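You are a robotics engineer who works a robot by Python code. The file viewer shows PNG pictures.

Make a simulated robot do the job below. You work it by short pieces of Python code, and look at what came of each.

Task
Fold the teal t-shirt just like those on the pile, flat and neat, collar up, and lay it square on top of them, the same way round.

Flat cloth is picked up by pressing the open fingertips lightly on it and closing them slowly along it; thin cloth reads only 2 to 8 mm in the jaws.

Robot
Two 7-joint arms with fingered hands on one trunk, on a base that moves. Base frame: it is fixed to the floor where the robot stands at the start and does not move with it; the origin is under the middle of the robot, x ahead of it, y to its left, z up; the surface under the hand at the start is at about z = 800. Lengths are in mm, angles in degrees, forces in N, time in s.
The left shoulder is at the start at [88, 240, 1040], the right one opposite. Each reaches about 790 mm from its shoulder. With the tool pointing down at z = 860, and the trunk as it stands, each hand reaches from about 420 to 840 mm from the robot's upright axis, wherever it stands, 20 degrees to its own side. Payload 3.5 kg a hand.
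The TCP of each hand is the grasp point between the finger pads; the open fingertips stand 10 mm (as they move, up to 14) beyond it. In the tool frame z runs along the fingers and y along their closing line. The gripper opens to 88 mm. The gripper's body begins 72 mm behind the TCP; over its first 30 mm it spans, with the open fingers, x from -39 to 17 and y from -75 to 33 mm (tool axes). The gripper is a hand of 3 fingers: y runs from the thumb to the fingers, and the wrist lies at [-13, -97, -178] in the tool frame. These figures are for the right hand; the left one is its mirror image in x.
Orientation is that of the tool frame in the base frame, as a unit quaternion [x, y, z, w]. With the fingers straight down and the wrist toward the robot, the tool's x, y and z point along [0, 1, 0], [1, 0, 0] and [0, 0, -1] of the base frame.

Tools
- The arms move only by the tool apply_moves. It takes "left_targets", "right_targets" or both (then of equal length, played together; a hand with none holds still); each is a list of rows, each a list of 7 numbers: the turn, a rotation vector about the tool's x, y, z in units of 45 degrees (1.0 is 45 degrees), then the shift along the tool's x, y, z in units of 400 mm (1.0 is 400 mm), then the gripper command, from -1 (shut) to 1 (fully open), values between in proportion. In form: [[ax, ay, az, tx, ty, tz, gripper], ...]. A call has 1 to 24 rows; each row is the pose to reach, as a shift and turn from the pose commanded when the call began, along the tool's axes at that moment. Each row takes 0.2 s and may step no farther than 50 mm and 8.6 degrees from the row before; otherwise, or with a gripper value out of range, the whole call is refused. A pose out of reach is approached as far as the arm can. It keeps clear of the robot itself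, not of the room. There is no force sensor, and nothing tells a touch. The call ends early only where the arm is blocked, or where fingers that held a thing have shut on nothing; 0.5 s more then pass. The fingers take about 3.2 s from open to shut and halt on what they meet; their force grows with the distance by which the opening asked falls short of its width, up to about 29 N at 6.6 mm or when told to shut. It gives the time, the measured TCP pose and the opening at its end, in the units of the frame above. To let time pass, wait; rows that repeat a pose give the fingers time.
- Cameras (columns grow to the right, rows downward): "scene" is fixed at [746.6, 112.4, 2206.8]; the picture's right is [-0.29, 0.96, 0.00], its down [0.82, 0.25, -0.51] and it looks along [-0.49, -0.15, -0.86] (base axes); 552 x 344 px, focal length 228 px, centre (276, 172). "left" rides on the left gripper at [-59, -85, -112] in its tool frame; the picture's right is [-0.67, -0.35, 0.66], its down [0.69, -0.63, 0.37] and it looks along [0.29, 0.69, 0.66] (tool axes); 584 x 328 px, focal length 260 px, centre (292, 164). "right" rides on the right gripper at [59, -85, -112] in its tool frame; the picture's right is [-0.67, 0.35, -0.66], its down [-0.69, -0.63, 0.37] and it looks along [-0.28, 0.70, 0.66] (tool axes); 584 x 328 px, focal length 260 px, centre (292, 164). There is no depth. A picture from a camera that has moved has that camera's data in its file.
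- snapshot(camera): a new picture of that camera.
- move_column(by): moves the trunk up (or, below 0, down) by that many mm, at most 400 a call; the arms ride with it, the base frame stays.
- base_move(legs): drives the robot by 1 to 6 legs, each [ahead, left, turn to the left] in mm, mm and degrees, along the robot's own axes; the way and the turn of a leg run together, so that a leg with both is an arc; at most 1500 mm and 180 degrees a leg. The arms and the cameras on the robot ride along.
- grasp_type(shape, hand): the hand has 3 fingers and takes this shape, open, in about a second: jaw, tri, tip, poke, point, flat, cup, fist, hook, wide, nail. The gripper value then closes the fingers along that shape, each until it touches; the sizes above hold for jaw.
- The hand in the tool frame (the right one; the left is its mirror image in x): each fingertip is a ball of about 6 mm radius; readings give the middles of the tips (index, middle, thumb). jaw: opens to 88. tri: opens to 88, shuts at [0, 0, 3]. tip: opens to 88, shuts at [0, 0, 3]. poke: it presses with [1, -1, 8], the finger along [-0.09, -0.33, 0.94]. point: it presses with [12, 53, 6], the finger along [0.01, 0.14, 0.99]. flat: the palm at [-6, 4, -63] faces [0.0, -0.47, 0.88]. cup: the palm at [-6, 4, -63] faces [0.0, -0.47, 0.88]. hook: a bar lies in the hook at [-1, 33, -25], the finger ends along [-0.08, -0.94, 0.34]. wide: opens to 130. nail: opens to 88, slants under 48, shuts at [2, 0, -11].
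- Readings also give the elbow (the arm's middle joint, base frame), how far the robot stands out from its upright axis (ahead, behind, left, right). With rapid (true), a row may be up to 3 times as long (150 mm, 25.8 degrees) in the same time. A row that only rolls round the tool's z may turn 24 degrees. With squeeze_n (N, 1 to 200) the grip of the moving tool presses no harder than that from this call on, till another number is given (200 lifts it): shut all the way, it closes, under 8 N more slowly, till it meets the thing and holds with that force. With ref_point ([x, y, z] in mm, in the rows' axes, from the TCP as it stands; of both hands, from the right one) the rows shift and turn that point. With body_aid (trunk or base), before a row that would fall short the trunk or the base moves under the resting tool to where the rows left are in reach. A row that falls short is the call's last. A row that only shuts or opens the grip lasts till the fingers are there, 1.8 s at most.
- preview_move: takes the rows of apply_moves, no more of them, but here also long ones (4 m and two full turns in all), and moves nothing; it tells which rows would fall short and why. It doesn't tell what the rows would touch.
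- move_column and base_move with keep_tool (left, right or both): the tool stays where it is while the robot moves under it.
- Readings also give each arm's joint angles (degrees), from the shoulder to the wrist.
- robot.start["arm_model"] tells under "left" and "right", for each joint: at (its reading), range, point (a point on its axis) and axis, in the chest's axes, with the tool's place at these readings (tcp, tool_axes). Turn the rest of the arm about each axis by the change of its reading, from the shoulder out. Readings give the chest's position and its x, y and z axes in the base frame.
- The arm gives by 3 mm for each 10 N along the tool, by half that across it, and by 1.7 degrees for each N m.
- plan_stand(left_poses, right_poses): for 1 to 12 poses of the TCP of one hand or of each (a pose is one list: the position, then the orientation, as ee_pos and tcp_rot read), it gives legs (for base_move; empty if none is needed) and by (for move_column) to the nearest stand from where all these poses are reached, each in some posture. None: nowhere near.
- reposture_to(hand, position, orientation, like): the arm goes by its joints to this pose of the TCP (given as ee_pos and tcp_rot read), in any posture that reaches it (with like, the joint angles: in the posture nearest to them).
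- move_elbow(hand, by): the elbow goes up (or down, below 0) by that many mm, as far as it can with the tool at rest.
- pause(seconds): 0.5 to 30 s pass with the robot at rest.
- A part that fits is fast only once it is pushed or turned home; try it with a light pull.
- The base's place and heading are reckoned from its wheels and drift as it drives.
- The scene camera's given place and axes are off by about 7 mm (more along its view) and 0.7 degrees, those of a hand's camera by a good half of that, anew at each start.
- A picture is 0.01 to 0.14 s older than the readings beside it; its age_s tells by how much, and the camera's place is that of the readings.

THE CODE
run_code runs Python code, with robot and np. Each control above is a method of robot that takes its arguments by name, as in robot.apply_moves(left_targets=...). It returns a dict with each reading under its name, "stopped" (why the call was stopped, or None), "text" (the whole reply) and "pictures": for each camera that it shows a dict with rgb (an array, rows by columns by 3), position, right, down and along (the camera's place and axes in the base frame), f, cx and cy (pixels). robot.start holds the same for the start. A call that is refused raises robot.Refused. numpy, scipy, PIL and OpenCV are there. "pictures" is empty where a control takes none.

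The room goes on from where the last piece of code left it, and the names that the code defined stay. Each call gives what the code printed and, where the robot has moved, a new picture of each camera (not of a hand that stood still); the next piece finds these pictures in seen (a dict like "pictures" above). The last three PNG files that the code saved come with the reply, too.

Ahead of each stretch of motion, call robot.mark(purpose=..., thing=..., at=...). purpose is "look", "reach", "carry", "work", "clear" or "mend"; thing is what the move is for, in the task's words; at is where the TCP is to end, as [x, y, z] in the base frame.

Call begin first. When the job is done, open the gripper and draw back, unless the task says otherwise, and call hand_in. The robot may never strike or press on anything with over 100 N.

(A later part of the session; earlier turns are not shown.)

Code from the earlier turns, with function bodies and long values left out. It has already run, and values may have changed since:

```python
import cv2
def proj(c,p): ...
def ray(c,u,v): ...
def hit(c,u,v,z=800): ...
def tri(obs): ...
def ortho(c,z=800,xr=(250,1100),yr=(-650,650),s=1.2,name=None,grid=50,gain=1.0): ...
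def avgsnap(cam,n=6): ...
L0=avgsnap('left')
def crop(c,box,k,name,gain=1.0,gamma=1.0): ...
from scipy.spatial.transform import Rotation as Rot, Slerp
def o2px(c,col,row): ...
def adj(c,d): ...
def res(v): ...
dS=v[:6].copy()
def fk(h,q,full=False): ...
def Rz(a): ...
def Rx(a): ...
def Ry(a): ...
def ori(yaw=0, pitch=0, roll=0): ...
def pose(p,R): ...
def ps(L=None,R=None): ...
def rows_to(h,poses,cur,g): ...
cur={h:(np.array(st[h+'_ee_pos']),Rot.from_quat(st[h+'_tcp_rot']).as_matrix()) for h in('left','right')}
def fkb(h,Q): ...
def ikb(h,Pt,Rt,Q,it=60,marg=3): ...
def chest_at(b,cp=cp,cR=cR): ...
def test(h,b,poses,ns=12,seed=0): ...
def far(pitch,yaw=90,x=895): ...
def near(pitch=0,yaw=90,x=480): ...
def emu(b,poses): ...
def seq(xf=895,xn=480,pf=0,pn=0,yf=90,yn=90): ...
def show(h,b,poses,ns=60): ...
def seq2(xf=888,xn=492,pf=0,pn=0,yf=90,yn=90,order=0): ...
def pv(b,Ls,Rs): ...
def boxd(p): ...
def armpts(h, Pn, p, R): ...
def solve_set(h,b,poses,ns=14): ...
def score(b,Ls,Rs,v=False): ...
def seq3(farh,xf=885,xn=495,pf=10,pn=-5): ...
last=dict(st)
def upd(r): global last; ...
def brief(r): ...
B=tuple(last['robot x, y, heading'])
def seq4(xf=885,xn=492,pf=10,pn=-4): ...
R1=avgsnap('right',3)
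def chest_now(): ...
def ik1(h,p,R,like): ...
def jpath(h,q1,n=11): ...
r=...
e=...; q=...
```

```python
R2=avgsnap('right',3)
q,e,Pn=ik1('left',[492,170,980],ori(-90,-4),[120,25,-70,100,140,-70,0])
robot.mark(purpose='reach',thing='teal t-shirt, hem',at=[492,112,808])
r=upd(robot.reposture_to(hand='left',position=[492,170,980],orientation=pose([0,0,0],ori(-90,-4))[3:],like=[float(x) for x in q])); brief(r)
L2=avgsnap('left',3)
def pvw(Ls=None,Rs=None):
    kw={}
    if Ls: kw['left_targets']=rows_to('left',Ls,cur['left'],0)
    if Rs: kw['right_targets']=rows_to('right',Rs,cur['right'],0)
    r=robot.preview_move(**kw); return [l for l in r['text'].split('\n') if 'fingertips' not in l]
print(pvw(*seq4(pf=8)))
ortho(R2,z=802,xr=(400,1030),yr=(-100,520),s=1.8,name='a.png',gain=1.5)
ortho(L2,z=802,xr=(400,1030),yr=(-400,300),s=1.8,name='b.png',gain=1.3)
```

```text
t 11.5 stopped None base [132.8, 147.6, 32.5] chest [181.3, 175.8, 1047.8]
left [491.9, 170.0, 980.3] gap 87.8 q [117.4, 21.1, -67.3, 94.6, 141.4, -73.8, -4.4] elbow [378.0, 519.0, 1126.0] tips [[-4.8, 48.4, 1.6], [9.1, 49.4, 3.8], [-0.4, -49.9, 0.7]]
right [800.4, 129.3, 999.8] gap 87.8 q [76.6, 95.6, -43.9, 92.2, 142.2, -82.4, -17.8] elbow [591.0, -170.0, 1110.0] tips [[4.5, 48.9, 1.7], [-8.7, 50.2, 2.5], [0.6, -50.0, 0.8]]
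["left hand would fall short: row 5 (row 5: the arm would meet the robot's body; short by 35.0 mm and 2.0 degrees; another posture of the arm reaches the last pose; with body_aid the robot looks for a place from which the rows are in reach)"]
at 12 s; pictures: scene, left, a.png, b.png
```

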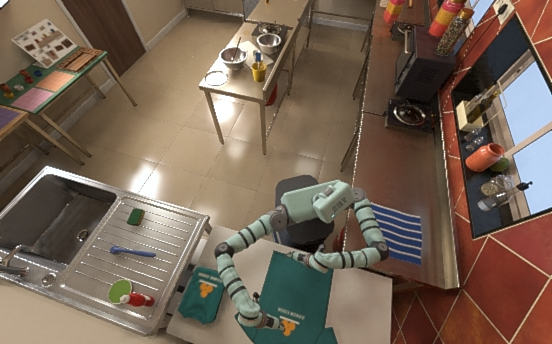

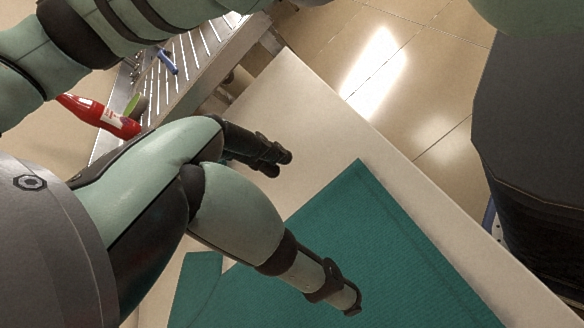

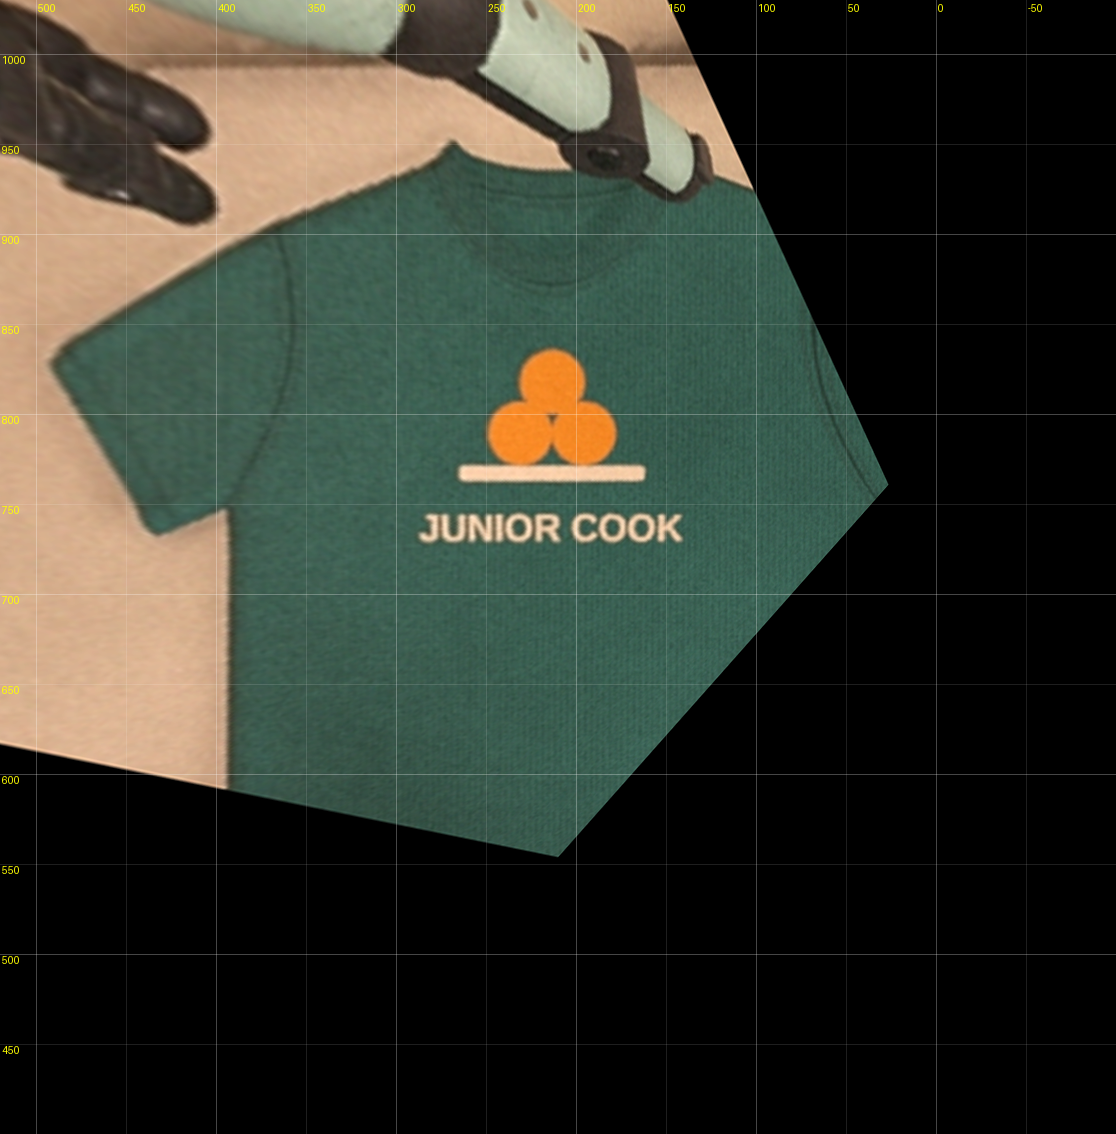

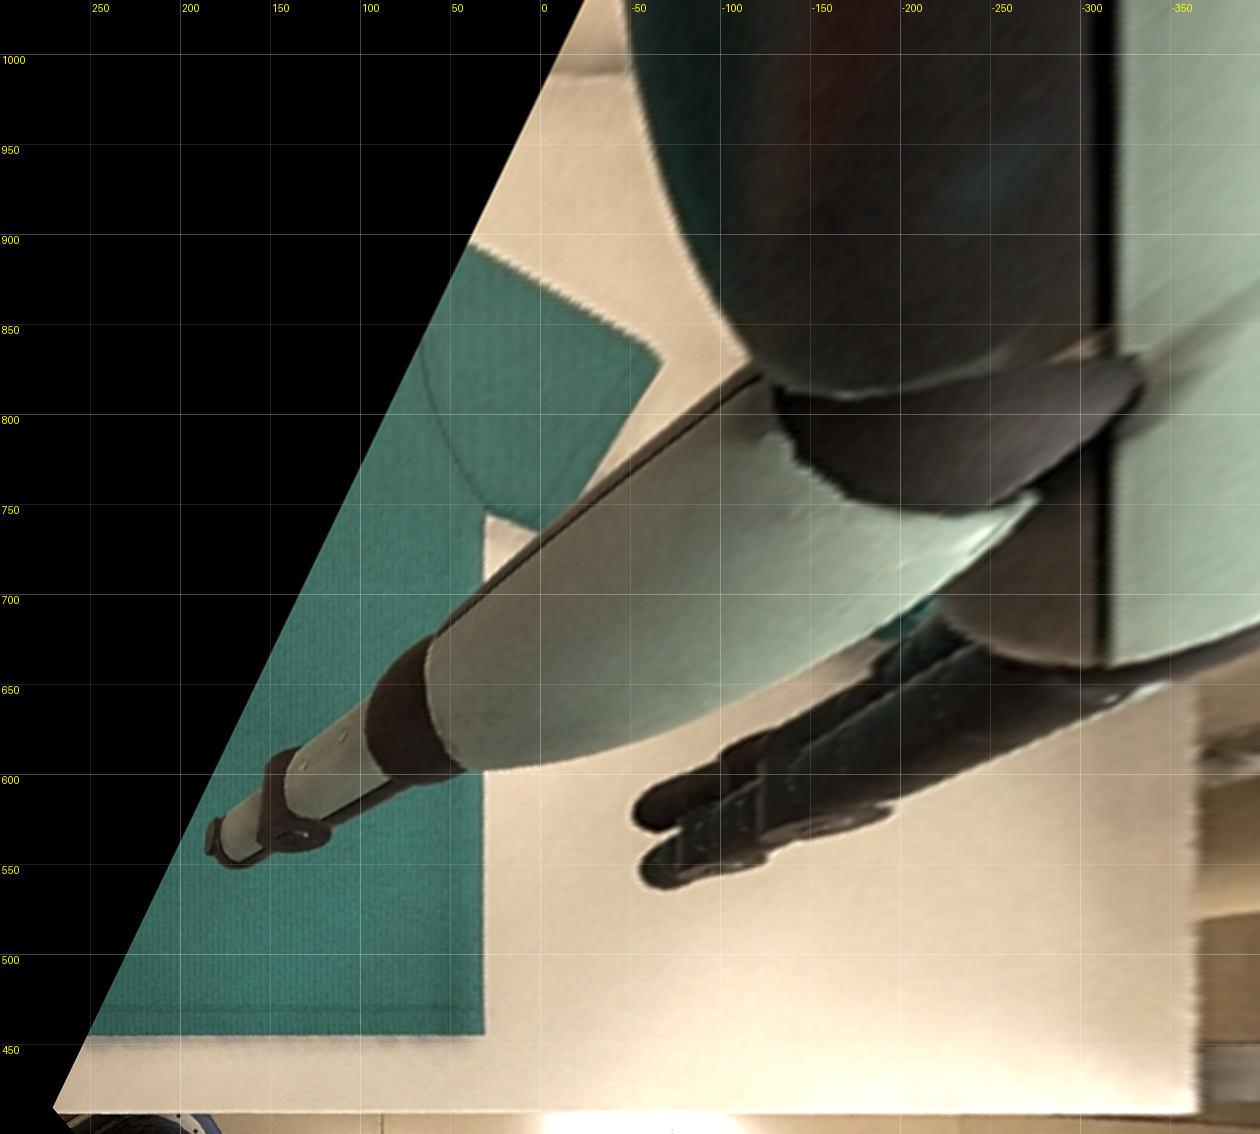

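```python
cmd={'left':(np.array([492,170,980.]),ori(-90,-4)),'right':(np.array([800,130,1000.]),ori(90,8))}
grip={'left':1.0,'right':1.0}
G=lambda mm: mm/44.-1
def interp(a,b,s):
    rv=Rot.from_matrix(a[1].T@b[1]).as_rotvec()
    return (np.array(a[0],float)*(1-s)+np.array(b[0],float)*s, a[1]@Rot.from_rotvec(rv*s).as_matrix())
def line(a,b,n,ease=True):
    s=np.arange(1,n+1)/n
    if ease: s=.5*s+.5*(3*s**2-2*s**3)
    return [interp(a,b,x) for x in s]
def play(L=None,R=None,gl=None,gr=None,check=True,**kw):
    a={}
    for h,ps_,g in(('left',L,gl),('right',R,gr)):
        if ps_ is None: continue
        a[h+'_targets']=rows_to(h,ps_,cmd[h],grip[h] if g is None else g)
    if check:
        t=robot.preview_move(**a)['text']
        if 'fall short' in t: print('NOT RUN',t); return None
    r=upd(robot.apply_moves(**a,**kw))
    for h,ps_,g in(('left',L,gl),('right',R,gr)):
        if ps_ is None: continue
        cmd[h]=(np.array(ps_[-1][0],float),ps_[-1][1])
        if g is not None: grip[h]=float(g[-1] if np.ndim(g) else g)
    brief(r)
    for h in('left','right'): print(h,'dev',(cur[h][0]-cmd[h][0]).round(1),np.degrees(Rot.from_matrix(cur[h][1]@cmd[h][1].T).as_rotvec()).round(1))
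    if r['stopped']: print(r['text'])
    return r
def tips(h): return cur[h][0]+np.array(last[h+'_fingertips'])@cur[h][1].T
for y,ro in((105,15),(95,15),(80,15),(110,20),(95,20),(80,10),(60,10)):
    print(y,ro,pvw([([492,112,810],ori(-90,-4)),([492,200,880],ori(-90,-4,ro)),([492,y,825],ori(-90,-4,ro))]))
robot.mark(purpose='reach',thing='teal t-shirt, right fold line',at=[885,112,812])
r=play(line(cmd['left'],([492,112,830],ori(-90,-2)),8),line(cmd['right'],([885,112,830],ori(90,6)),8),G(52),G(52))
print(tips('left'),tips('right'))
```

```text
105 15 ['every row is in reach']
95 15 ['every row is in reach']
80 15 ["left hand would fall short: row 3 (row 3: the arm would meet the robot's body; short by 11.0 mm and 0.0 degrees; no clear posture reaches the last pose from here; it does with the base -71.0 mm ahead and -71.0 to the left; it does with the tool turned by [0.0, -14.0, -4.0] degrees about the base axes; with body_aid the robot looks for a place from which the rows are in reach)"]
110 20 ['every row is in reach']
95 20 ["left hand would fall short: row 3 (row 3: the arm would meet the robot's body; short by 20.0 mm and 0.0 degrees; no clear posture reaches the last pose from here; it does with the base -71.0 mm ahead and -71.0 to the left; it does with the tool turned by [0.0, -14.0, -5.0] degrees about the base axes; with body_aid the robot looks for a place from which the rows are in reach)"]
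80 10 ['every row is in reach']
60 10 ["left hand would fall short: row 3 (row 3: the arm would meet the robot's body; short by 19.0 mm and 0.0 degrees; no clear posture reaches the last pose from here; it does with the base -71.0 mm ahead and -71.0 to the left; it does with the tool turned by [-11.0, -11.0, -1.0] degrees about the base axes; with body_aid the robot looks for a place from which the rows are in reach)"]
t 14.3 stopped None base [132.8, 147.6, 32.5] chest [181.2, 175.3, 1049.2]
left [492.0, 111.9, 830.4] gap 51.4 q [106.2, 7.4, -79.6, 91.8, 117.2, -58.1, -6.1] elbow [399.0, 473.0, 1041.0] tips [[-5.0, 32.0, 2.9], [9.3, 31.7, 3.2], [0.0, -32.5, 2.6]]
right [885.8, 111.8, 830.1] gap 52.8 q [63.5, 77.4, -44.9, 66.1, 136.9, -75.5, -43.4] elbow [624.0, -125.0, 1023.0] tips [[4.3, 32.0, 2.5], [-9.1, 31.5, 2.9], [-0.1, -32.7, 2.9]]
left dev [ 0.  -0.1  0.4] [ 0.1  0.1 -0. ]
right dev [ 0.8 -0.2  0.1] [0.1 0.2 0. ]
[[486.9   79.91 827.62]
 [501.18  80.21 826.8 ]
 [491.91 144.41 827.87]] [[881.77 143.81 827.24]
 [895.14 143.3  828.2 ]
 [886.2   79.11 827.16]]
at 14 s; pictures: scene, right, left
```

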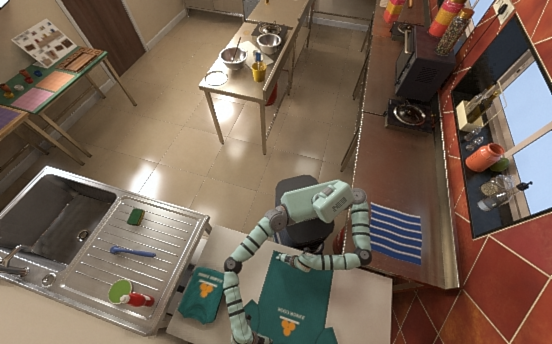

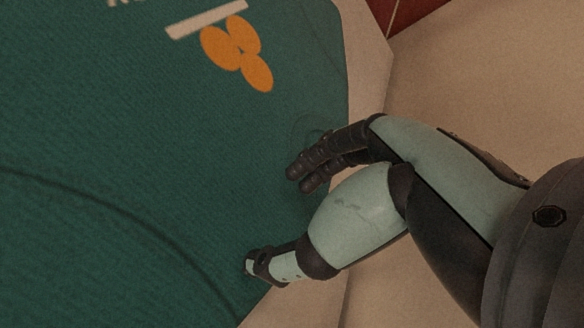

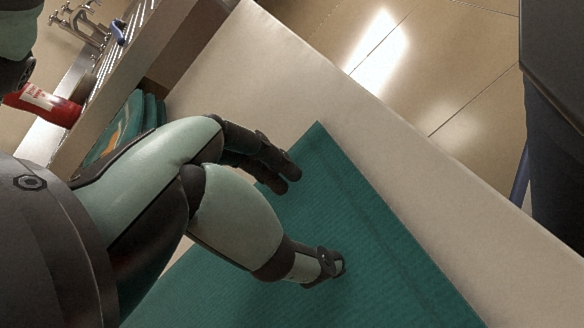

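```python
L3=seen['left']; R3=seen['right']
def orange_c(c):
    a=c['rgb'].astype(int); m=(a[...,0]>a[...,2]+70)&(a[...,0]>a[...,1]+35)&(a[...,2]<60)
    n,lab,stt,cen=cv2.connectedComponentsWithStats(m.astype('u1')); j=1+np.argmax(stt[1:,4]); vv,uu=np.nonzero(lab==j); return uu+.5,vv+.5
def logo_at(c,z):
    u,v_=orange_c(c); d=c['along']+np.outer((u-c['cx'])/c['f'],c['right'])+np.outer((v_-c['cy'])/c['f'],c['down'])
    t=(z-c['position'][2])/d[:,2]; p=c['position']+d*t[:,None]; w=t**3
    return (p*w[:,None]).sum(0)/w.sum()
for z in (798,802,806): print(z,logo_at(R3,z),logo_at(R2,z),logo_at(L0,z))
r=play(line(cmd['left'],([492,112,809.5],ori(-90,-2)),3),line(cmd['right'],([885,112,809.5],ori(90,6)),3))
print(tips('left'),tips('right'))
```

```text
798 [799.26 220.97 798.  ] [799.77 215.81 798.  ] [ 702.16 1105.81  798.  ]
802 [799.73 215.34 802.  ] [798.8  213.58 802.  ] [ 698.19 1097.65  802.  ]
806 [800.2  209.71 806.  ] [797.83 211.34 806.  ] [ 694.23 1089.49  806.  ]
t 15.4 stopped None base [132.8, 147.6, 32.5] chest [180.1, 175.2, 1049.5]
left [491.5, 111.7, 811.3] gap 51.4 q [103.9, 6.6, -81.0, 91.0, 115.0, -56.8, -7.3] elbow [398.0, 472.0, 1027.0] tips [[-5.0, 32.0, 2.9], [9.3, 31.7, 3.2], [0.0, -32.5, 2.6]]
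right [884.7, 112.4, 811.5] gap 52.7 q [61.6, 76.1, -44.6, 65.5, 135.9, -73.5, -45.4] elbow [624.0, -124.0, 1013.0] tips [[4.3, 32.0, 2.5], [-9.1, 31.5, 2.9], [-0.1, -32.7, 2.9]]
left dev [-0.5 -0.3  1.8] [-0.1 -0.1  0. ]
right dev [-0.3  0.4  2. ] [0.2 0.  0. ]
[[486.41  79.69 808.64]
 [500.69  79.99 807.85]
 [491.41 144.19 808.64]] [[880.68 144.41 808.69]
 [894.05 143.91 809.69]
 [885.11  79.71 808.5 ]]
at 15 s; pictures: scene, right, left
```

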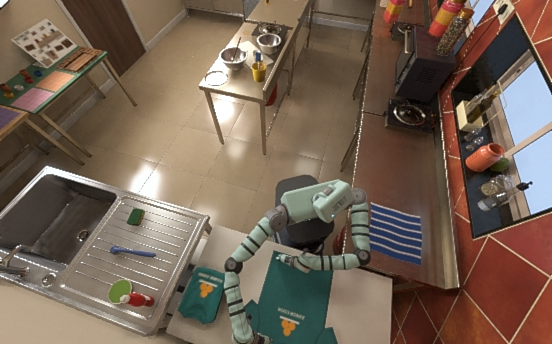

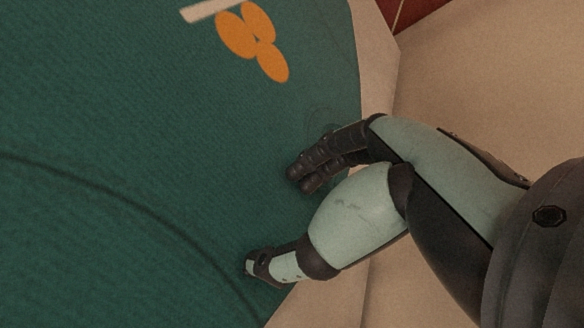

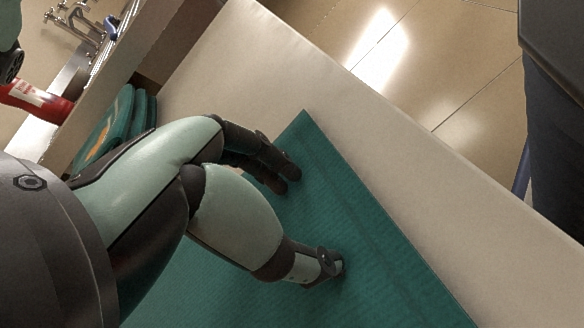

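```python
robot.mark(purpose='work',thing='teal t-shirt, pinch the right fold line',at=[885,112,810])
gs=list(np.linspace(G(52),-1,7)[1:])
r=play([cmd['left']]*6,[cmd['right']]*6,gs,gs)
def big(c,name,k=3,gain=1.3,gamma=.8): crop(c,(0,0,c['rgb'].shape[1],c['rgb'].shape[0]),k,name,gain,gamma)
def look(n=3):
    global Sx,Lx,Rx_
    Sx=adj(avgsnap('scene',n),dS); Lx=avgsnap('left',n); Rx_=avgsnap('right',n)
    ortho(Sx,z=803,xr=(380,1000),yr=(-400,560),s=1.5,name='a.png',gain=1.3); big(Lx,'b.png'); big(Rx_,'c.png',gain=1.6)
look()
```

```text
t 17.3 stopped None base [132.8, 147.6, 32.5] chest [180.1, 175.4, 1049.3]
left [491.5, 112.2, 810.6] gap 4.0 q [103.9, 6.6, -81.0, 90.9, 115.1, -57.0, -7.3] elbow [398.0, 472.0, 1027.0] tips [[-3.9, 6.0, 1.7], [9.5, 3.7, 1.1], [-0.2, 0.7, -0.7]]
right [884.5, 112.5, 811.7] gap 8.9 q [61.6, 76.1, -44.6, 65.5, 136.0, -73.6, -45.3] elbow [624.0, -124.0, 1013.0] tips [[4.8, 11.3, 3.3], [-7.6, 8.9, 2.0], [2.0, -2.0, -0.4]]
left dev [-0.5  0.2  1.1] [ 0.1  0.1 -0. ]
right dev [-0.5  0.5  2.2] [0.2 0.2 0. ]
at 18 s; pictures: scene, right, left, a.png, b.png, c.png
```

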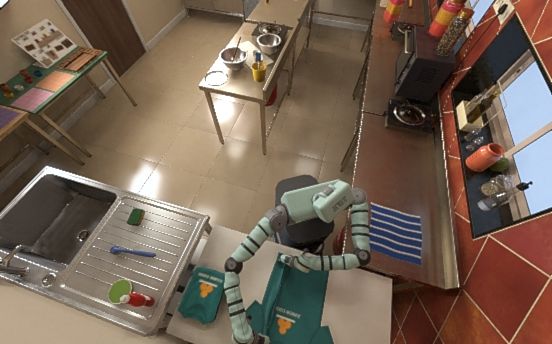

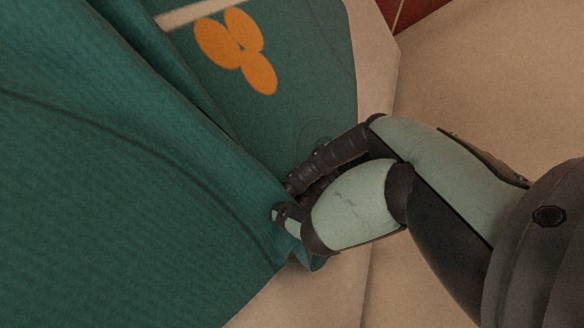

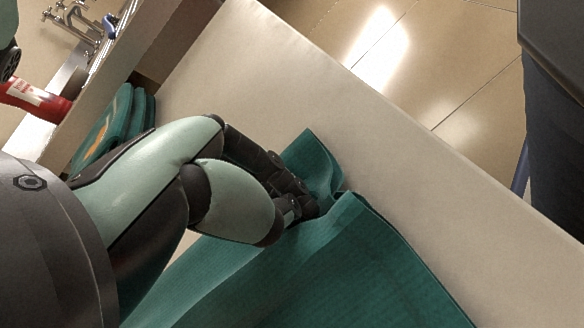

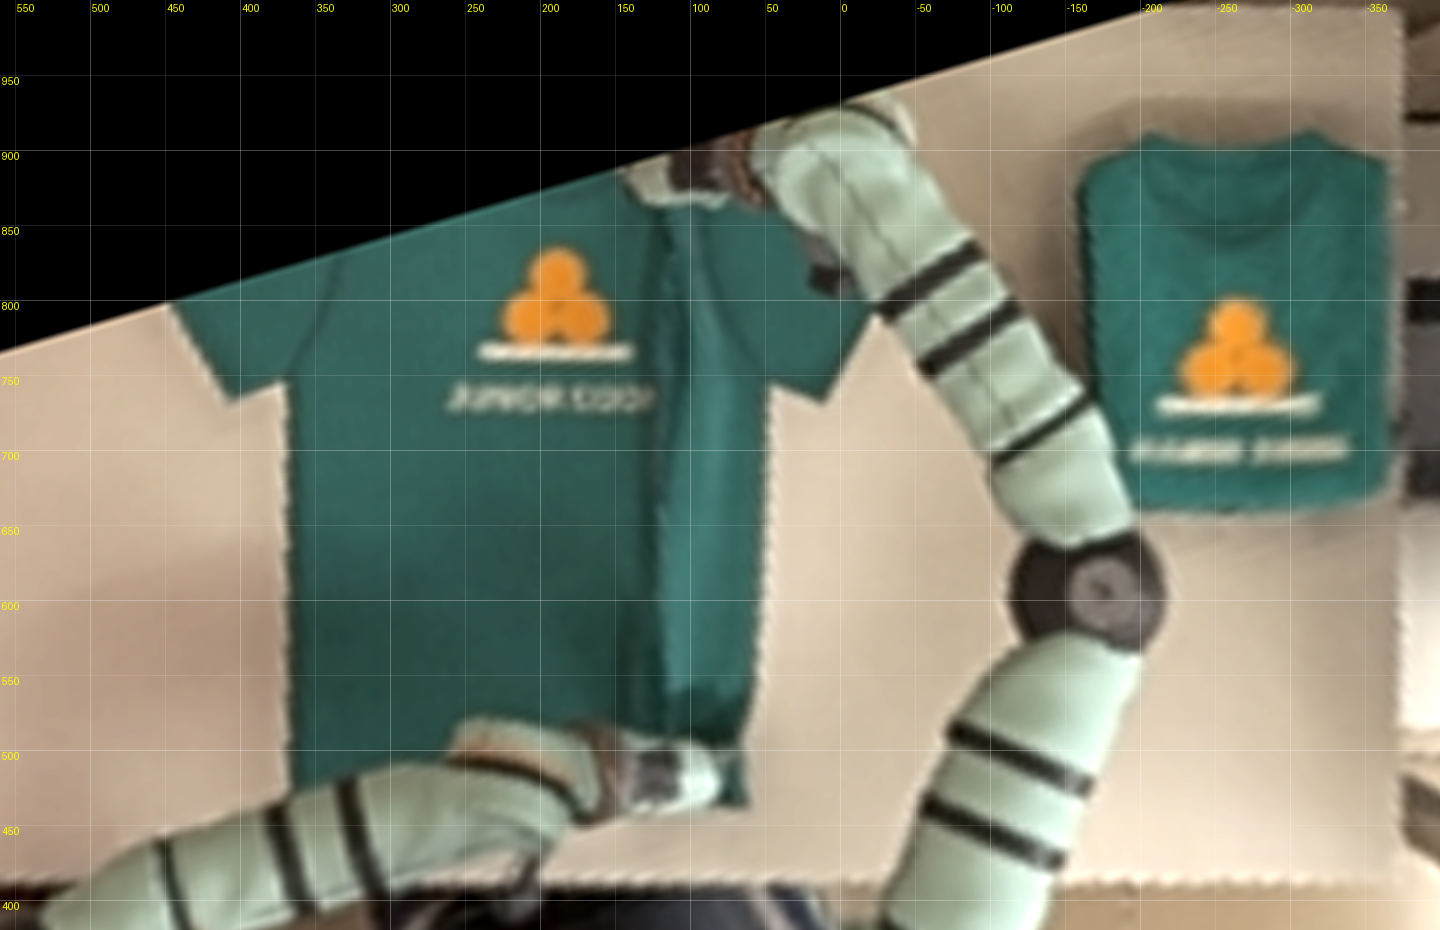

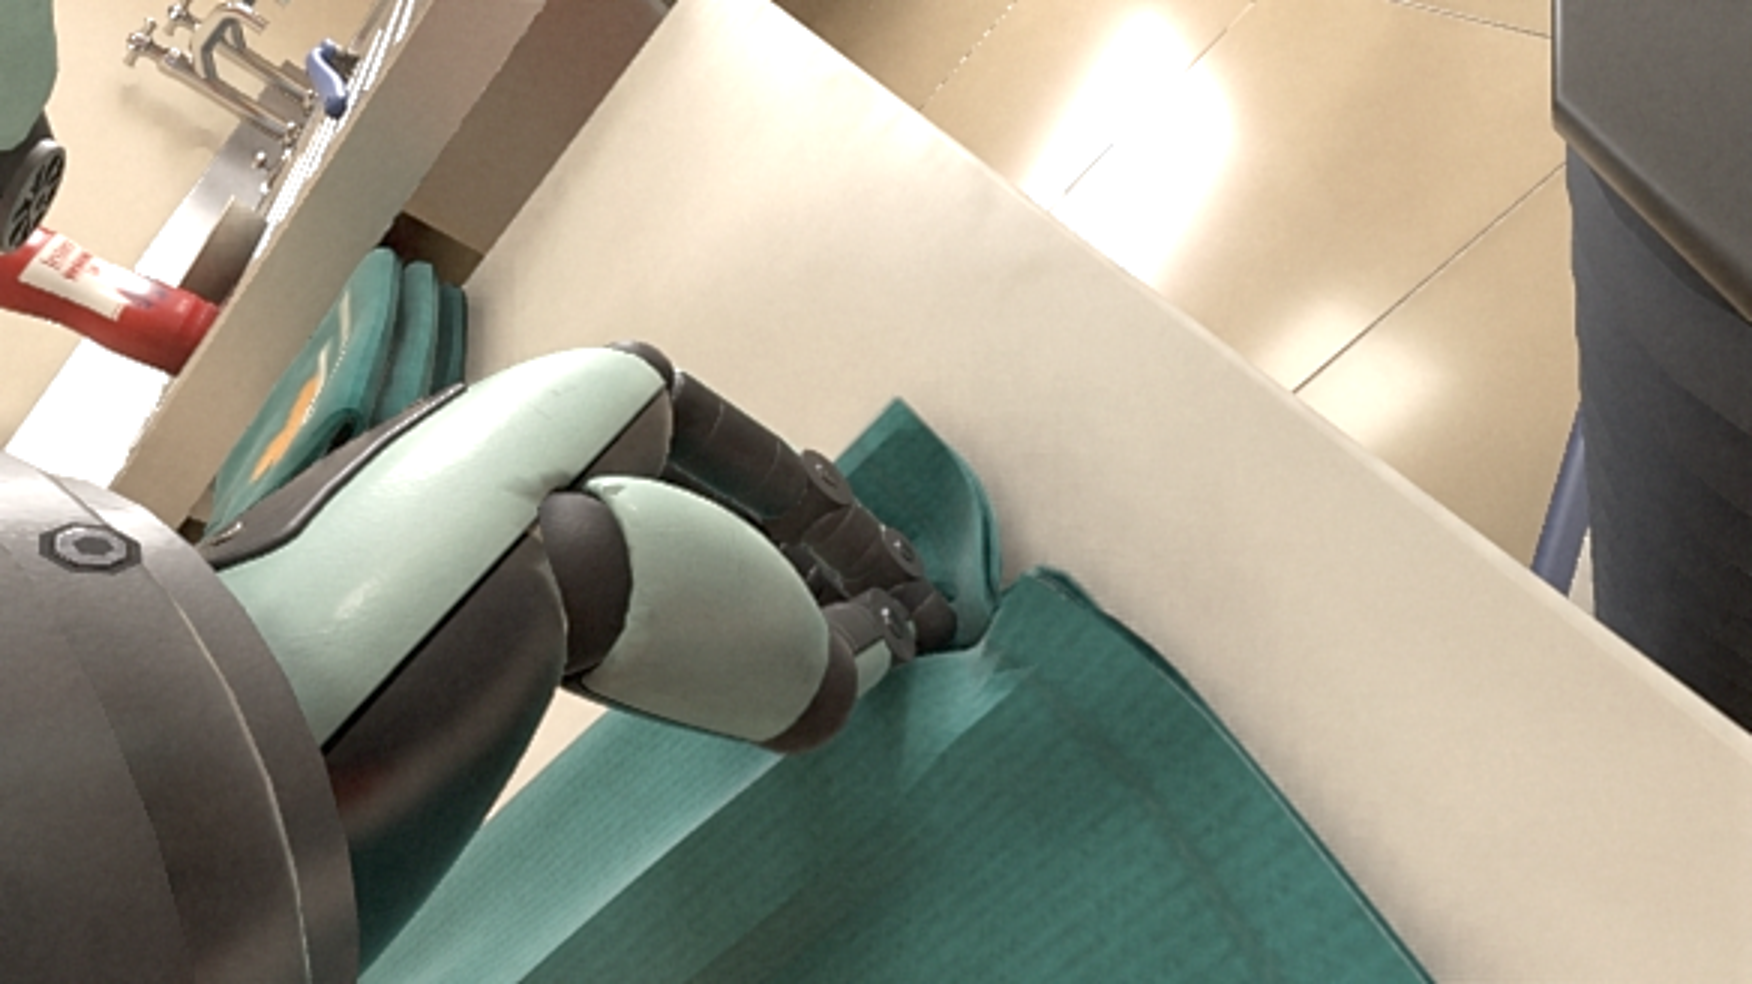

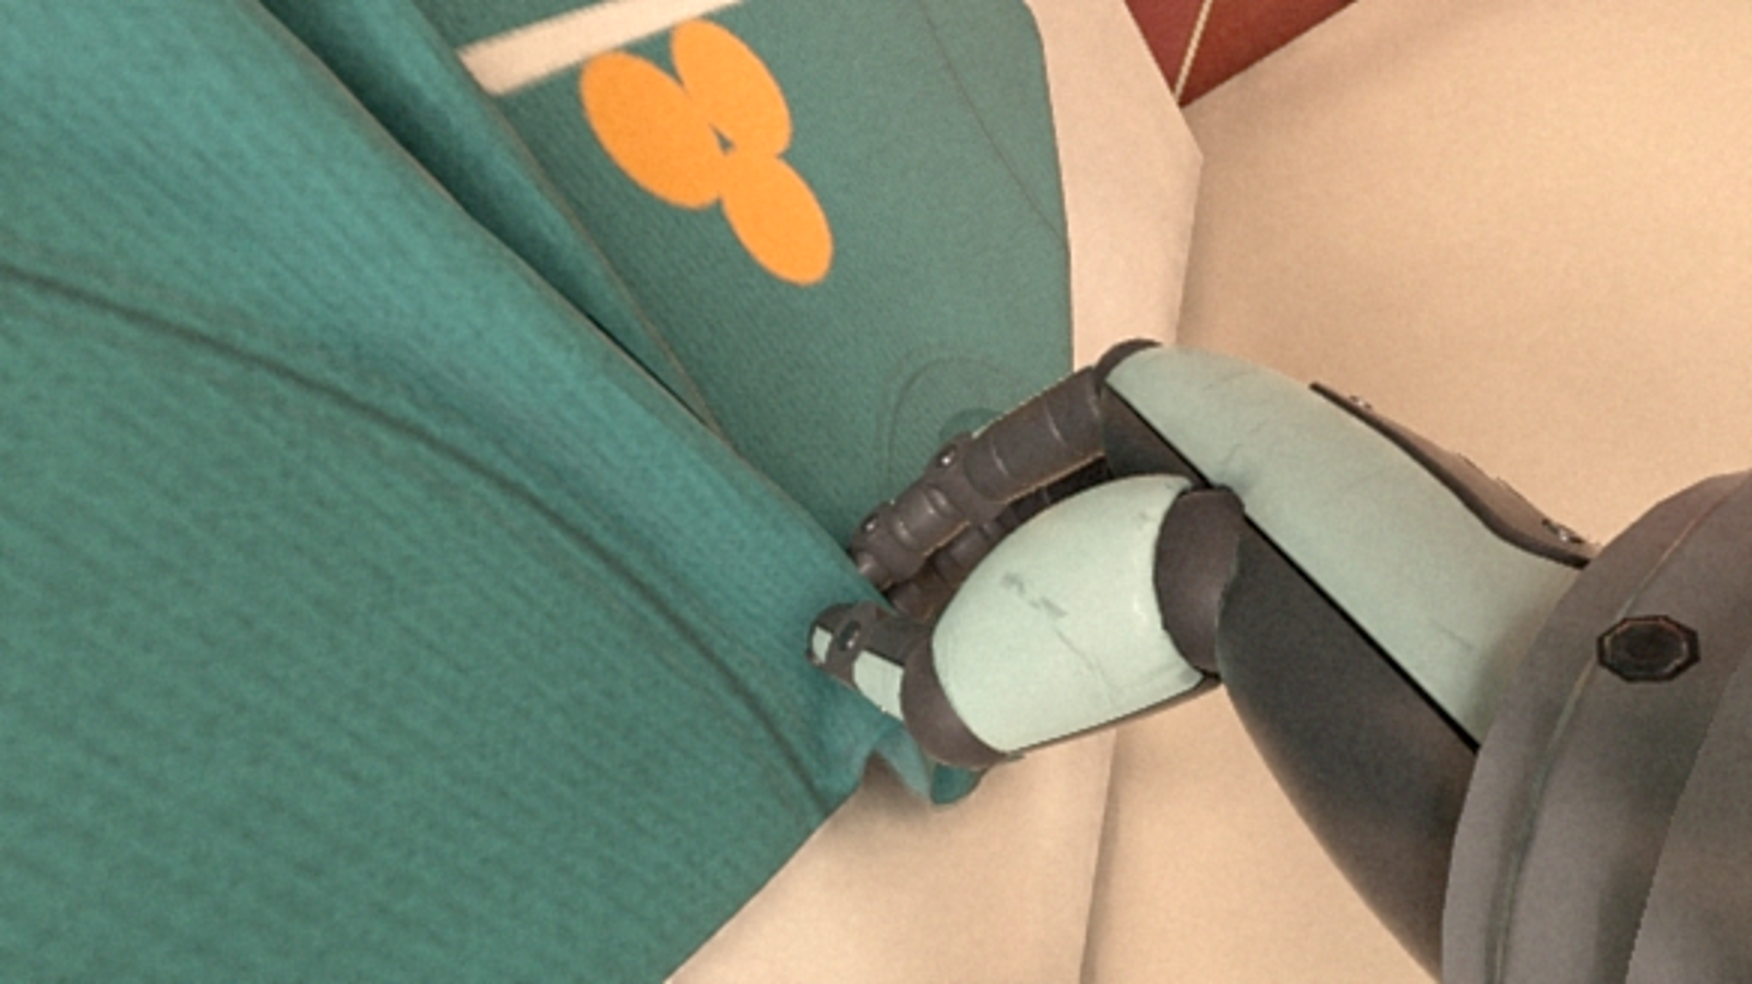

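```python
from scipy.interpolate import PchipInterpolator
def spline(way,n,ease=True):
    # way: rows of parameters, first two/three are position
    W=np.array(way,float); d=np.r_[0,np.cumsum(np.linalg.norm(np.diff(W[:,:-1],axis=0),axis=1)+np.abs(np.diff(W[:,-1]))*1.0+1e-6)]
    s=np.arange(1,n+1)/n
    if ease: s=.5*s+.5*(3*s**2-2*s**3)
    return PchipInterpolator(d/d[-1],W)(s)
W=spline([(0,112,809.5,0),(1,125,850,0),(2,185,920,0),(2,275,978,0)],12)
Ls=[([492-e,y,z],ori(-90,-2,ro)) for e,y,z,ro in W]; Rs=[([885+e,y,z],ori(90,6,ro)) for e,y,z,ro in W]
robot.mark(purpose='work',thing='teal t-shirt, fold the right side under',at=[887,275,978])
r=play(Ls,Rs)
look()
```

```text
t 19.8 stopped stopped in row 6 (left hand): the held thing left the tool; the commanded pose is now the measured one base [132.8, 147.5, 32.5] chest [181.1, 177.0, 1048.4]
left [490.0, 173.4, 909.8] gap 0.0 q [110.3, 20.2, -72.2, 99.7, 128.7, -66.5, -5.6] elbow [380.0, 528.0, 1085.0] tips [[-5.9, 1.4, 1.8], [8.9, 2.2, 2.2], [0.0, 6.9, -1.8]]
right [887.0, 173.3, 909.3] gap 4.3 q [78.7, 74.0, -48.8, 64.4, 135.2, -83.6, -30.3] elbow [642.0, -86.0, 1052.0] tips [[6.2, 10.3, 4.1], [-6.4, 8.2, 3.2], [2.7, -2.1, 0.1]]
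left dev [   0.  -101.6  -68.2] [-0.  -0.1 -0. ]
right dev [   0.  -101.7  -68.7] [-0.1  0.2 -0. ]
t: 19.8
left_ee_pos: [490.0, 173.4, 909.8]
left_tcp_rot: [1.0, 0.0, -0.017, 0.0]
left_finger_gap: 0.0
left_shape: jaw
left_fingertips: [[-5.9, 1.4, 1.8], [8.9, 2.2, 2.2], [0.0, 6.9, -1.8]]
left_joint angles: [110.3, 20.2, -72.2, 99.7, 128.7, -66.5, -5.6]
left_elbow: [380.0, 528.0, 1085.0]
right_ee_pos: [887.0, 173.3, 909.3]
right_tcp_rot: [0.0, 0.999, -0.001, 0.051]
right_finger_gap: 4.3
right_shape: jaw
right_fingertips: [[6.2, 10.3, 4.1], [-6.4, 8.2, 3.2], [2.7, -2.1, 0.1]]
right_joint angles: [78.7, 74.0, -48.8, 64.4, 135.2, -83.6, -30.3]
right_elbow: [642.0, -86.0, 1052.0]
left joints allow a turn about the tool's z of: [60.0, -100.0]
right joints allow a turn about the tool's z of: [150.0, -30.0]
trunk travel left (down, up): [-134.0, 321.0]
robot x, y, heading: [132.8, 147.5, 32.5]
stands out: [680.0, 250.0, 300.0, 540.0]
chest position: [181.1, 177.0, 1048.4]
chest axes: [[0.8119, 0.5166, -0.272], [-0.5367, 0.8438, 0.0008], [0.2299, 0.1454, 0.9623]]
stopped in row 6 (left hand): the held thing left the tool; the commanded pose is now the measured one
at 20 s; pictures: scene, right, left, a.png, b.png, c.png
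```

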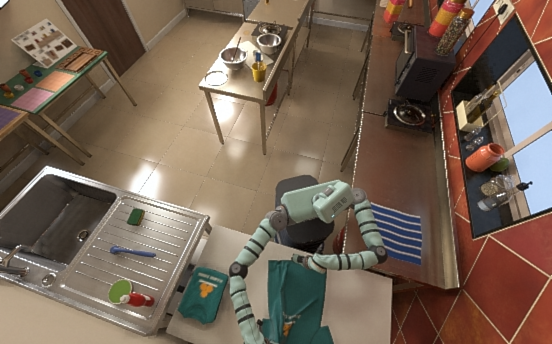

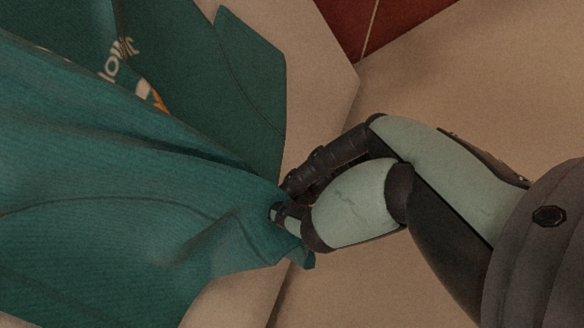

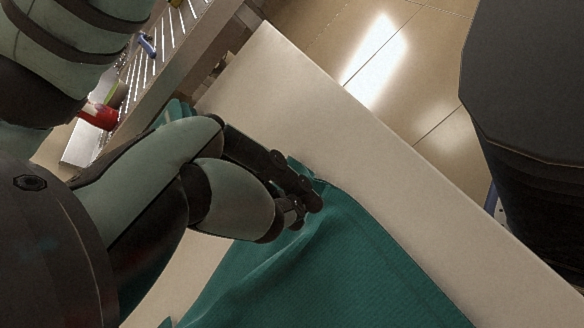

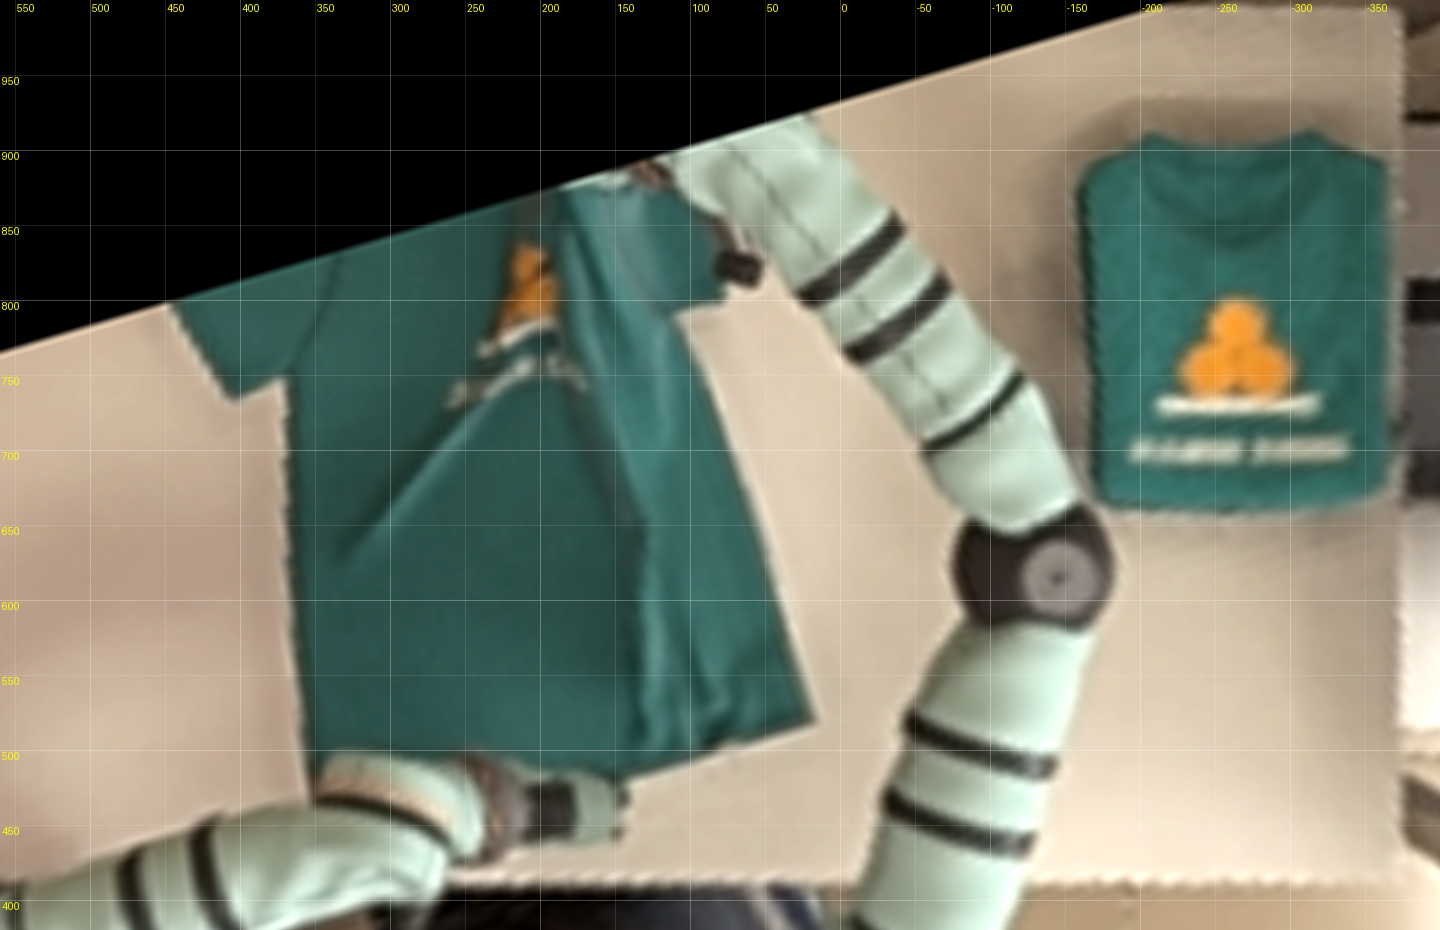

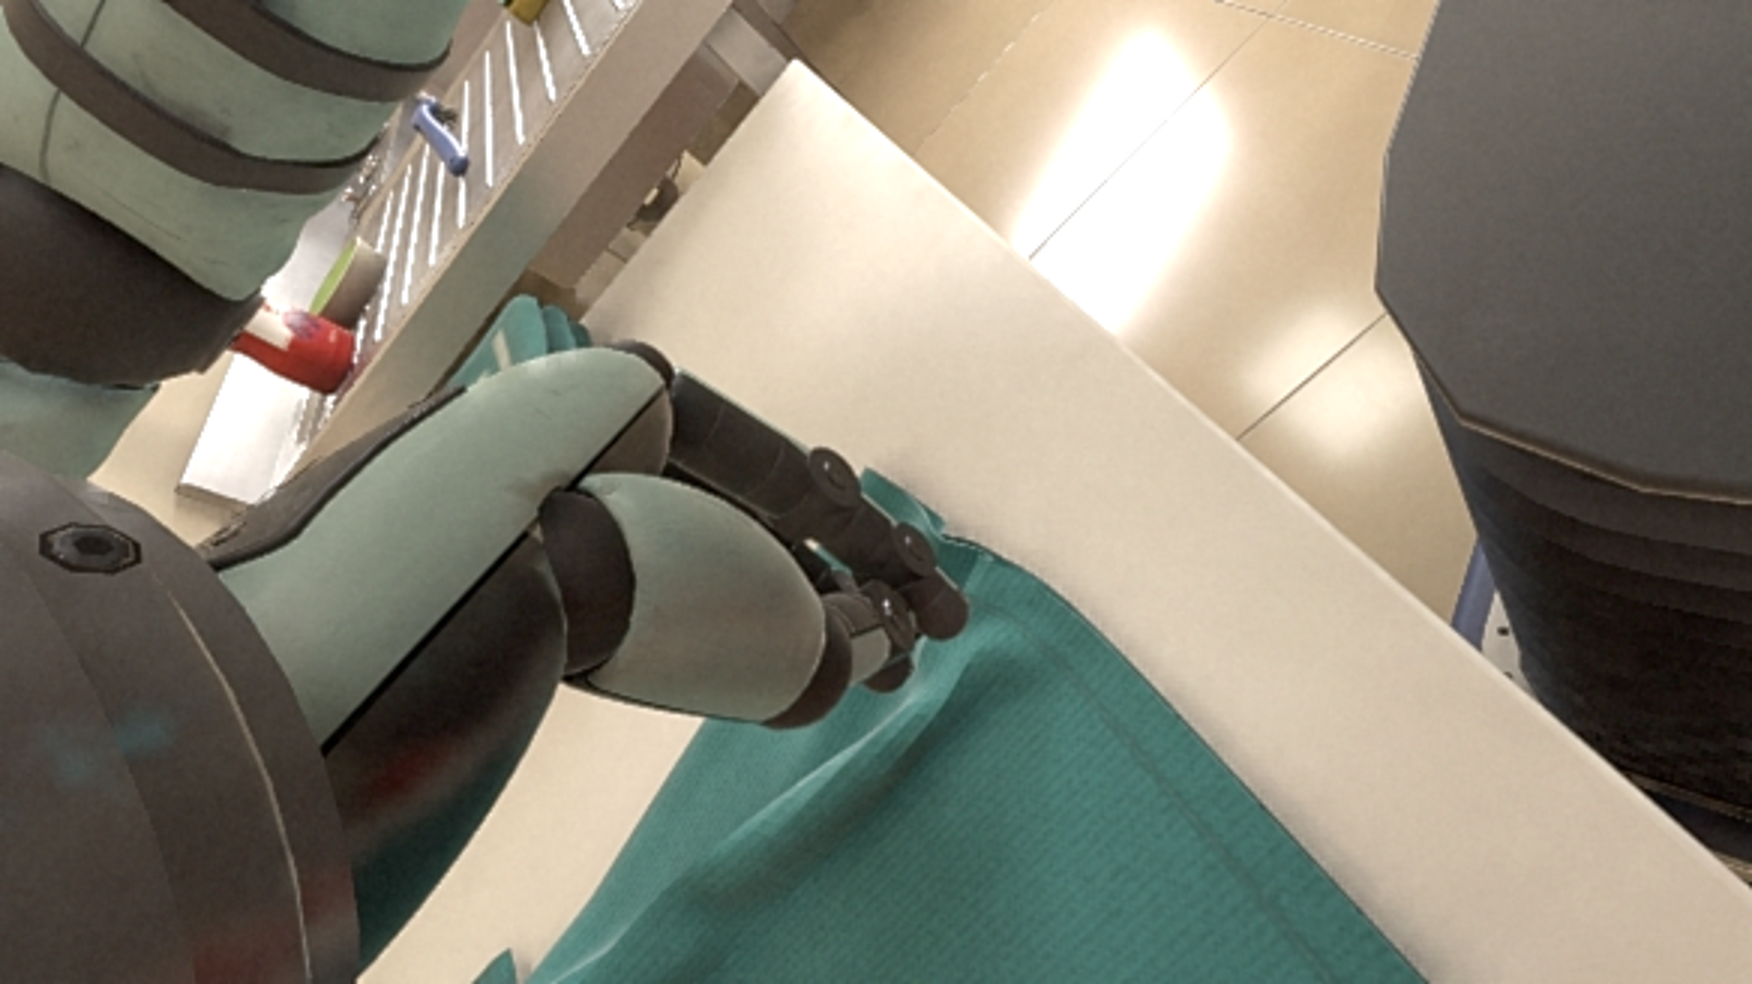

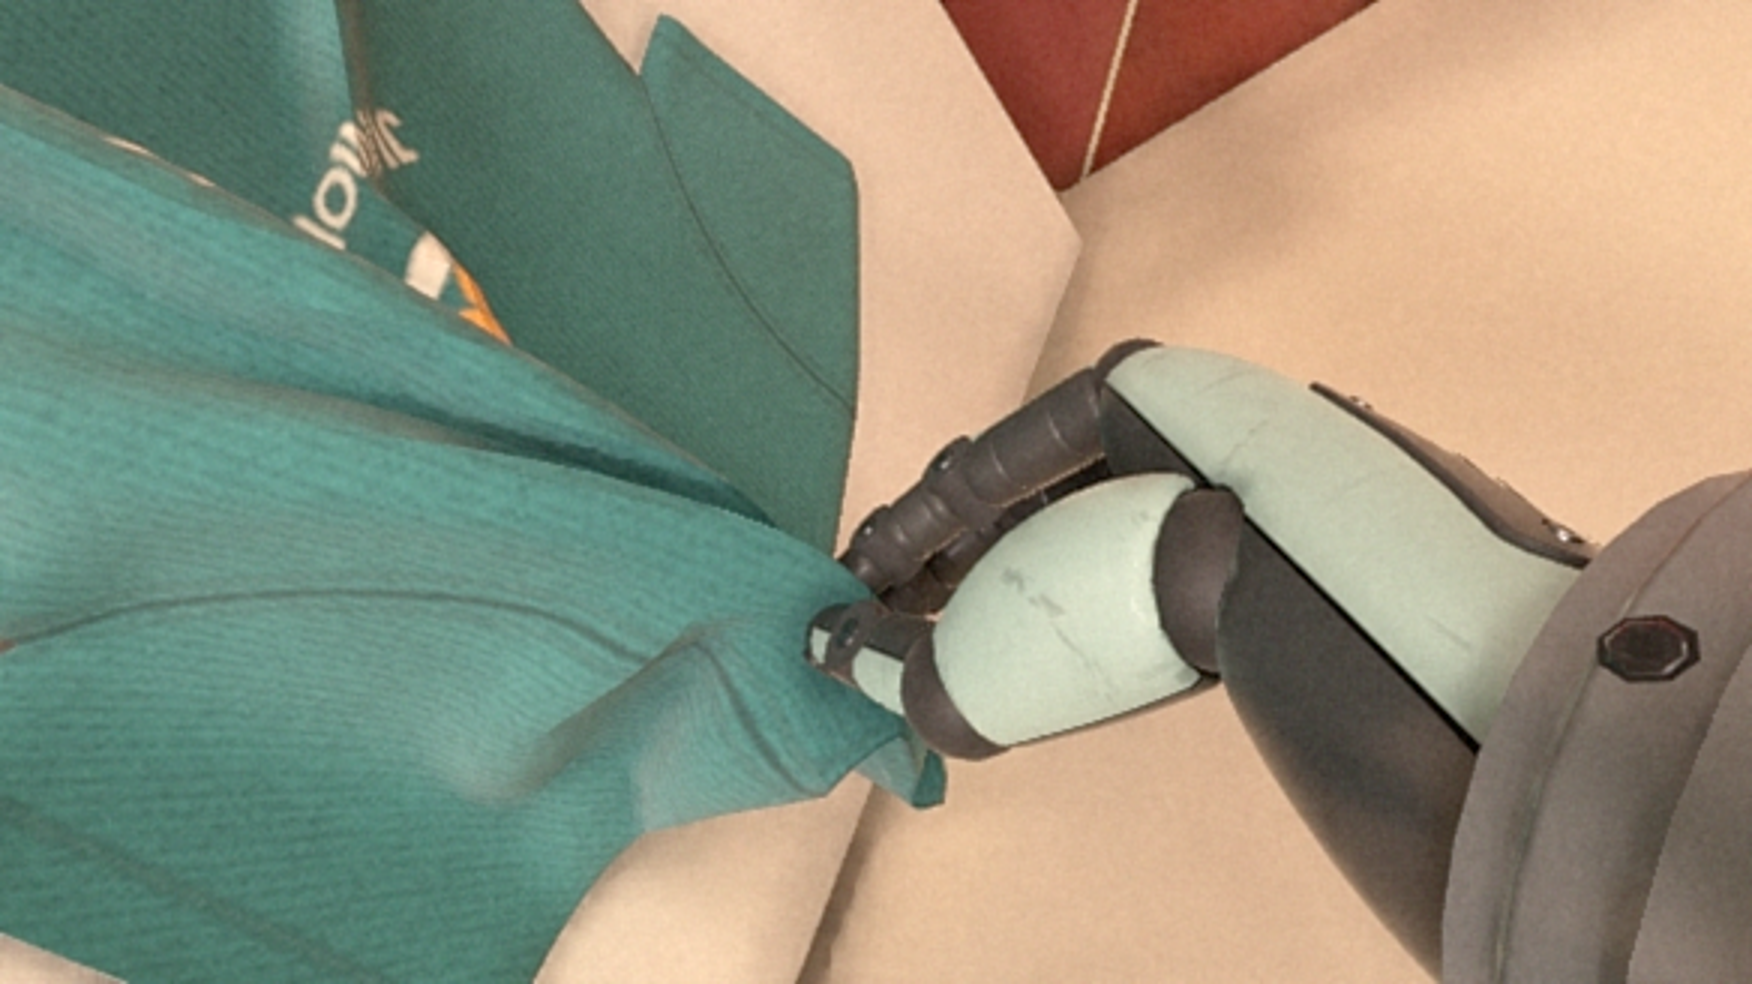

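```python
for h in('left','right'): cmd[h]=(cur[h][0].copy(),cur[h][1].copy())
Sx=adj(avgsnap('scene',8),dS); Lx=avgsnap('left',6)
ortho(Sx,z=803,xr=(400,700),yr=(-30,400),s=3.5,name='a.png',gain=1.8)
ortho(Lx,z=803,xr=(400,700),yr=(-30,400),s=3.5,name='b.png',gain=1.4)
```

```text
at 20 s; pictures: a.png, b.png
```

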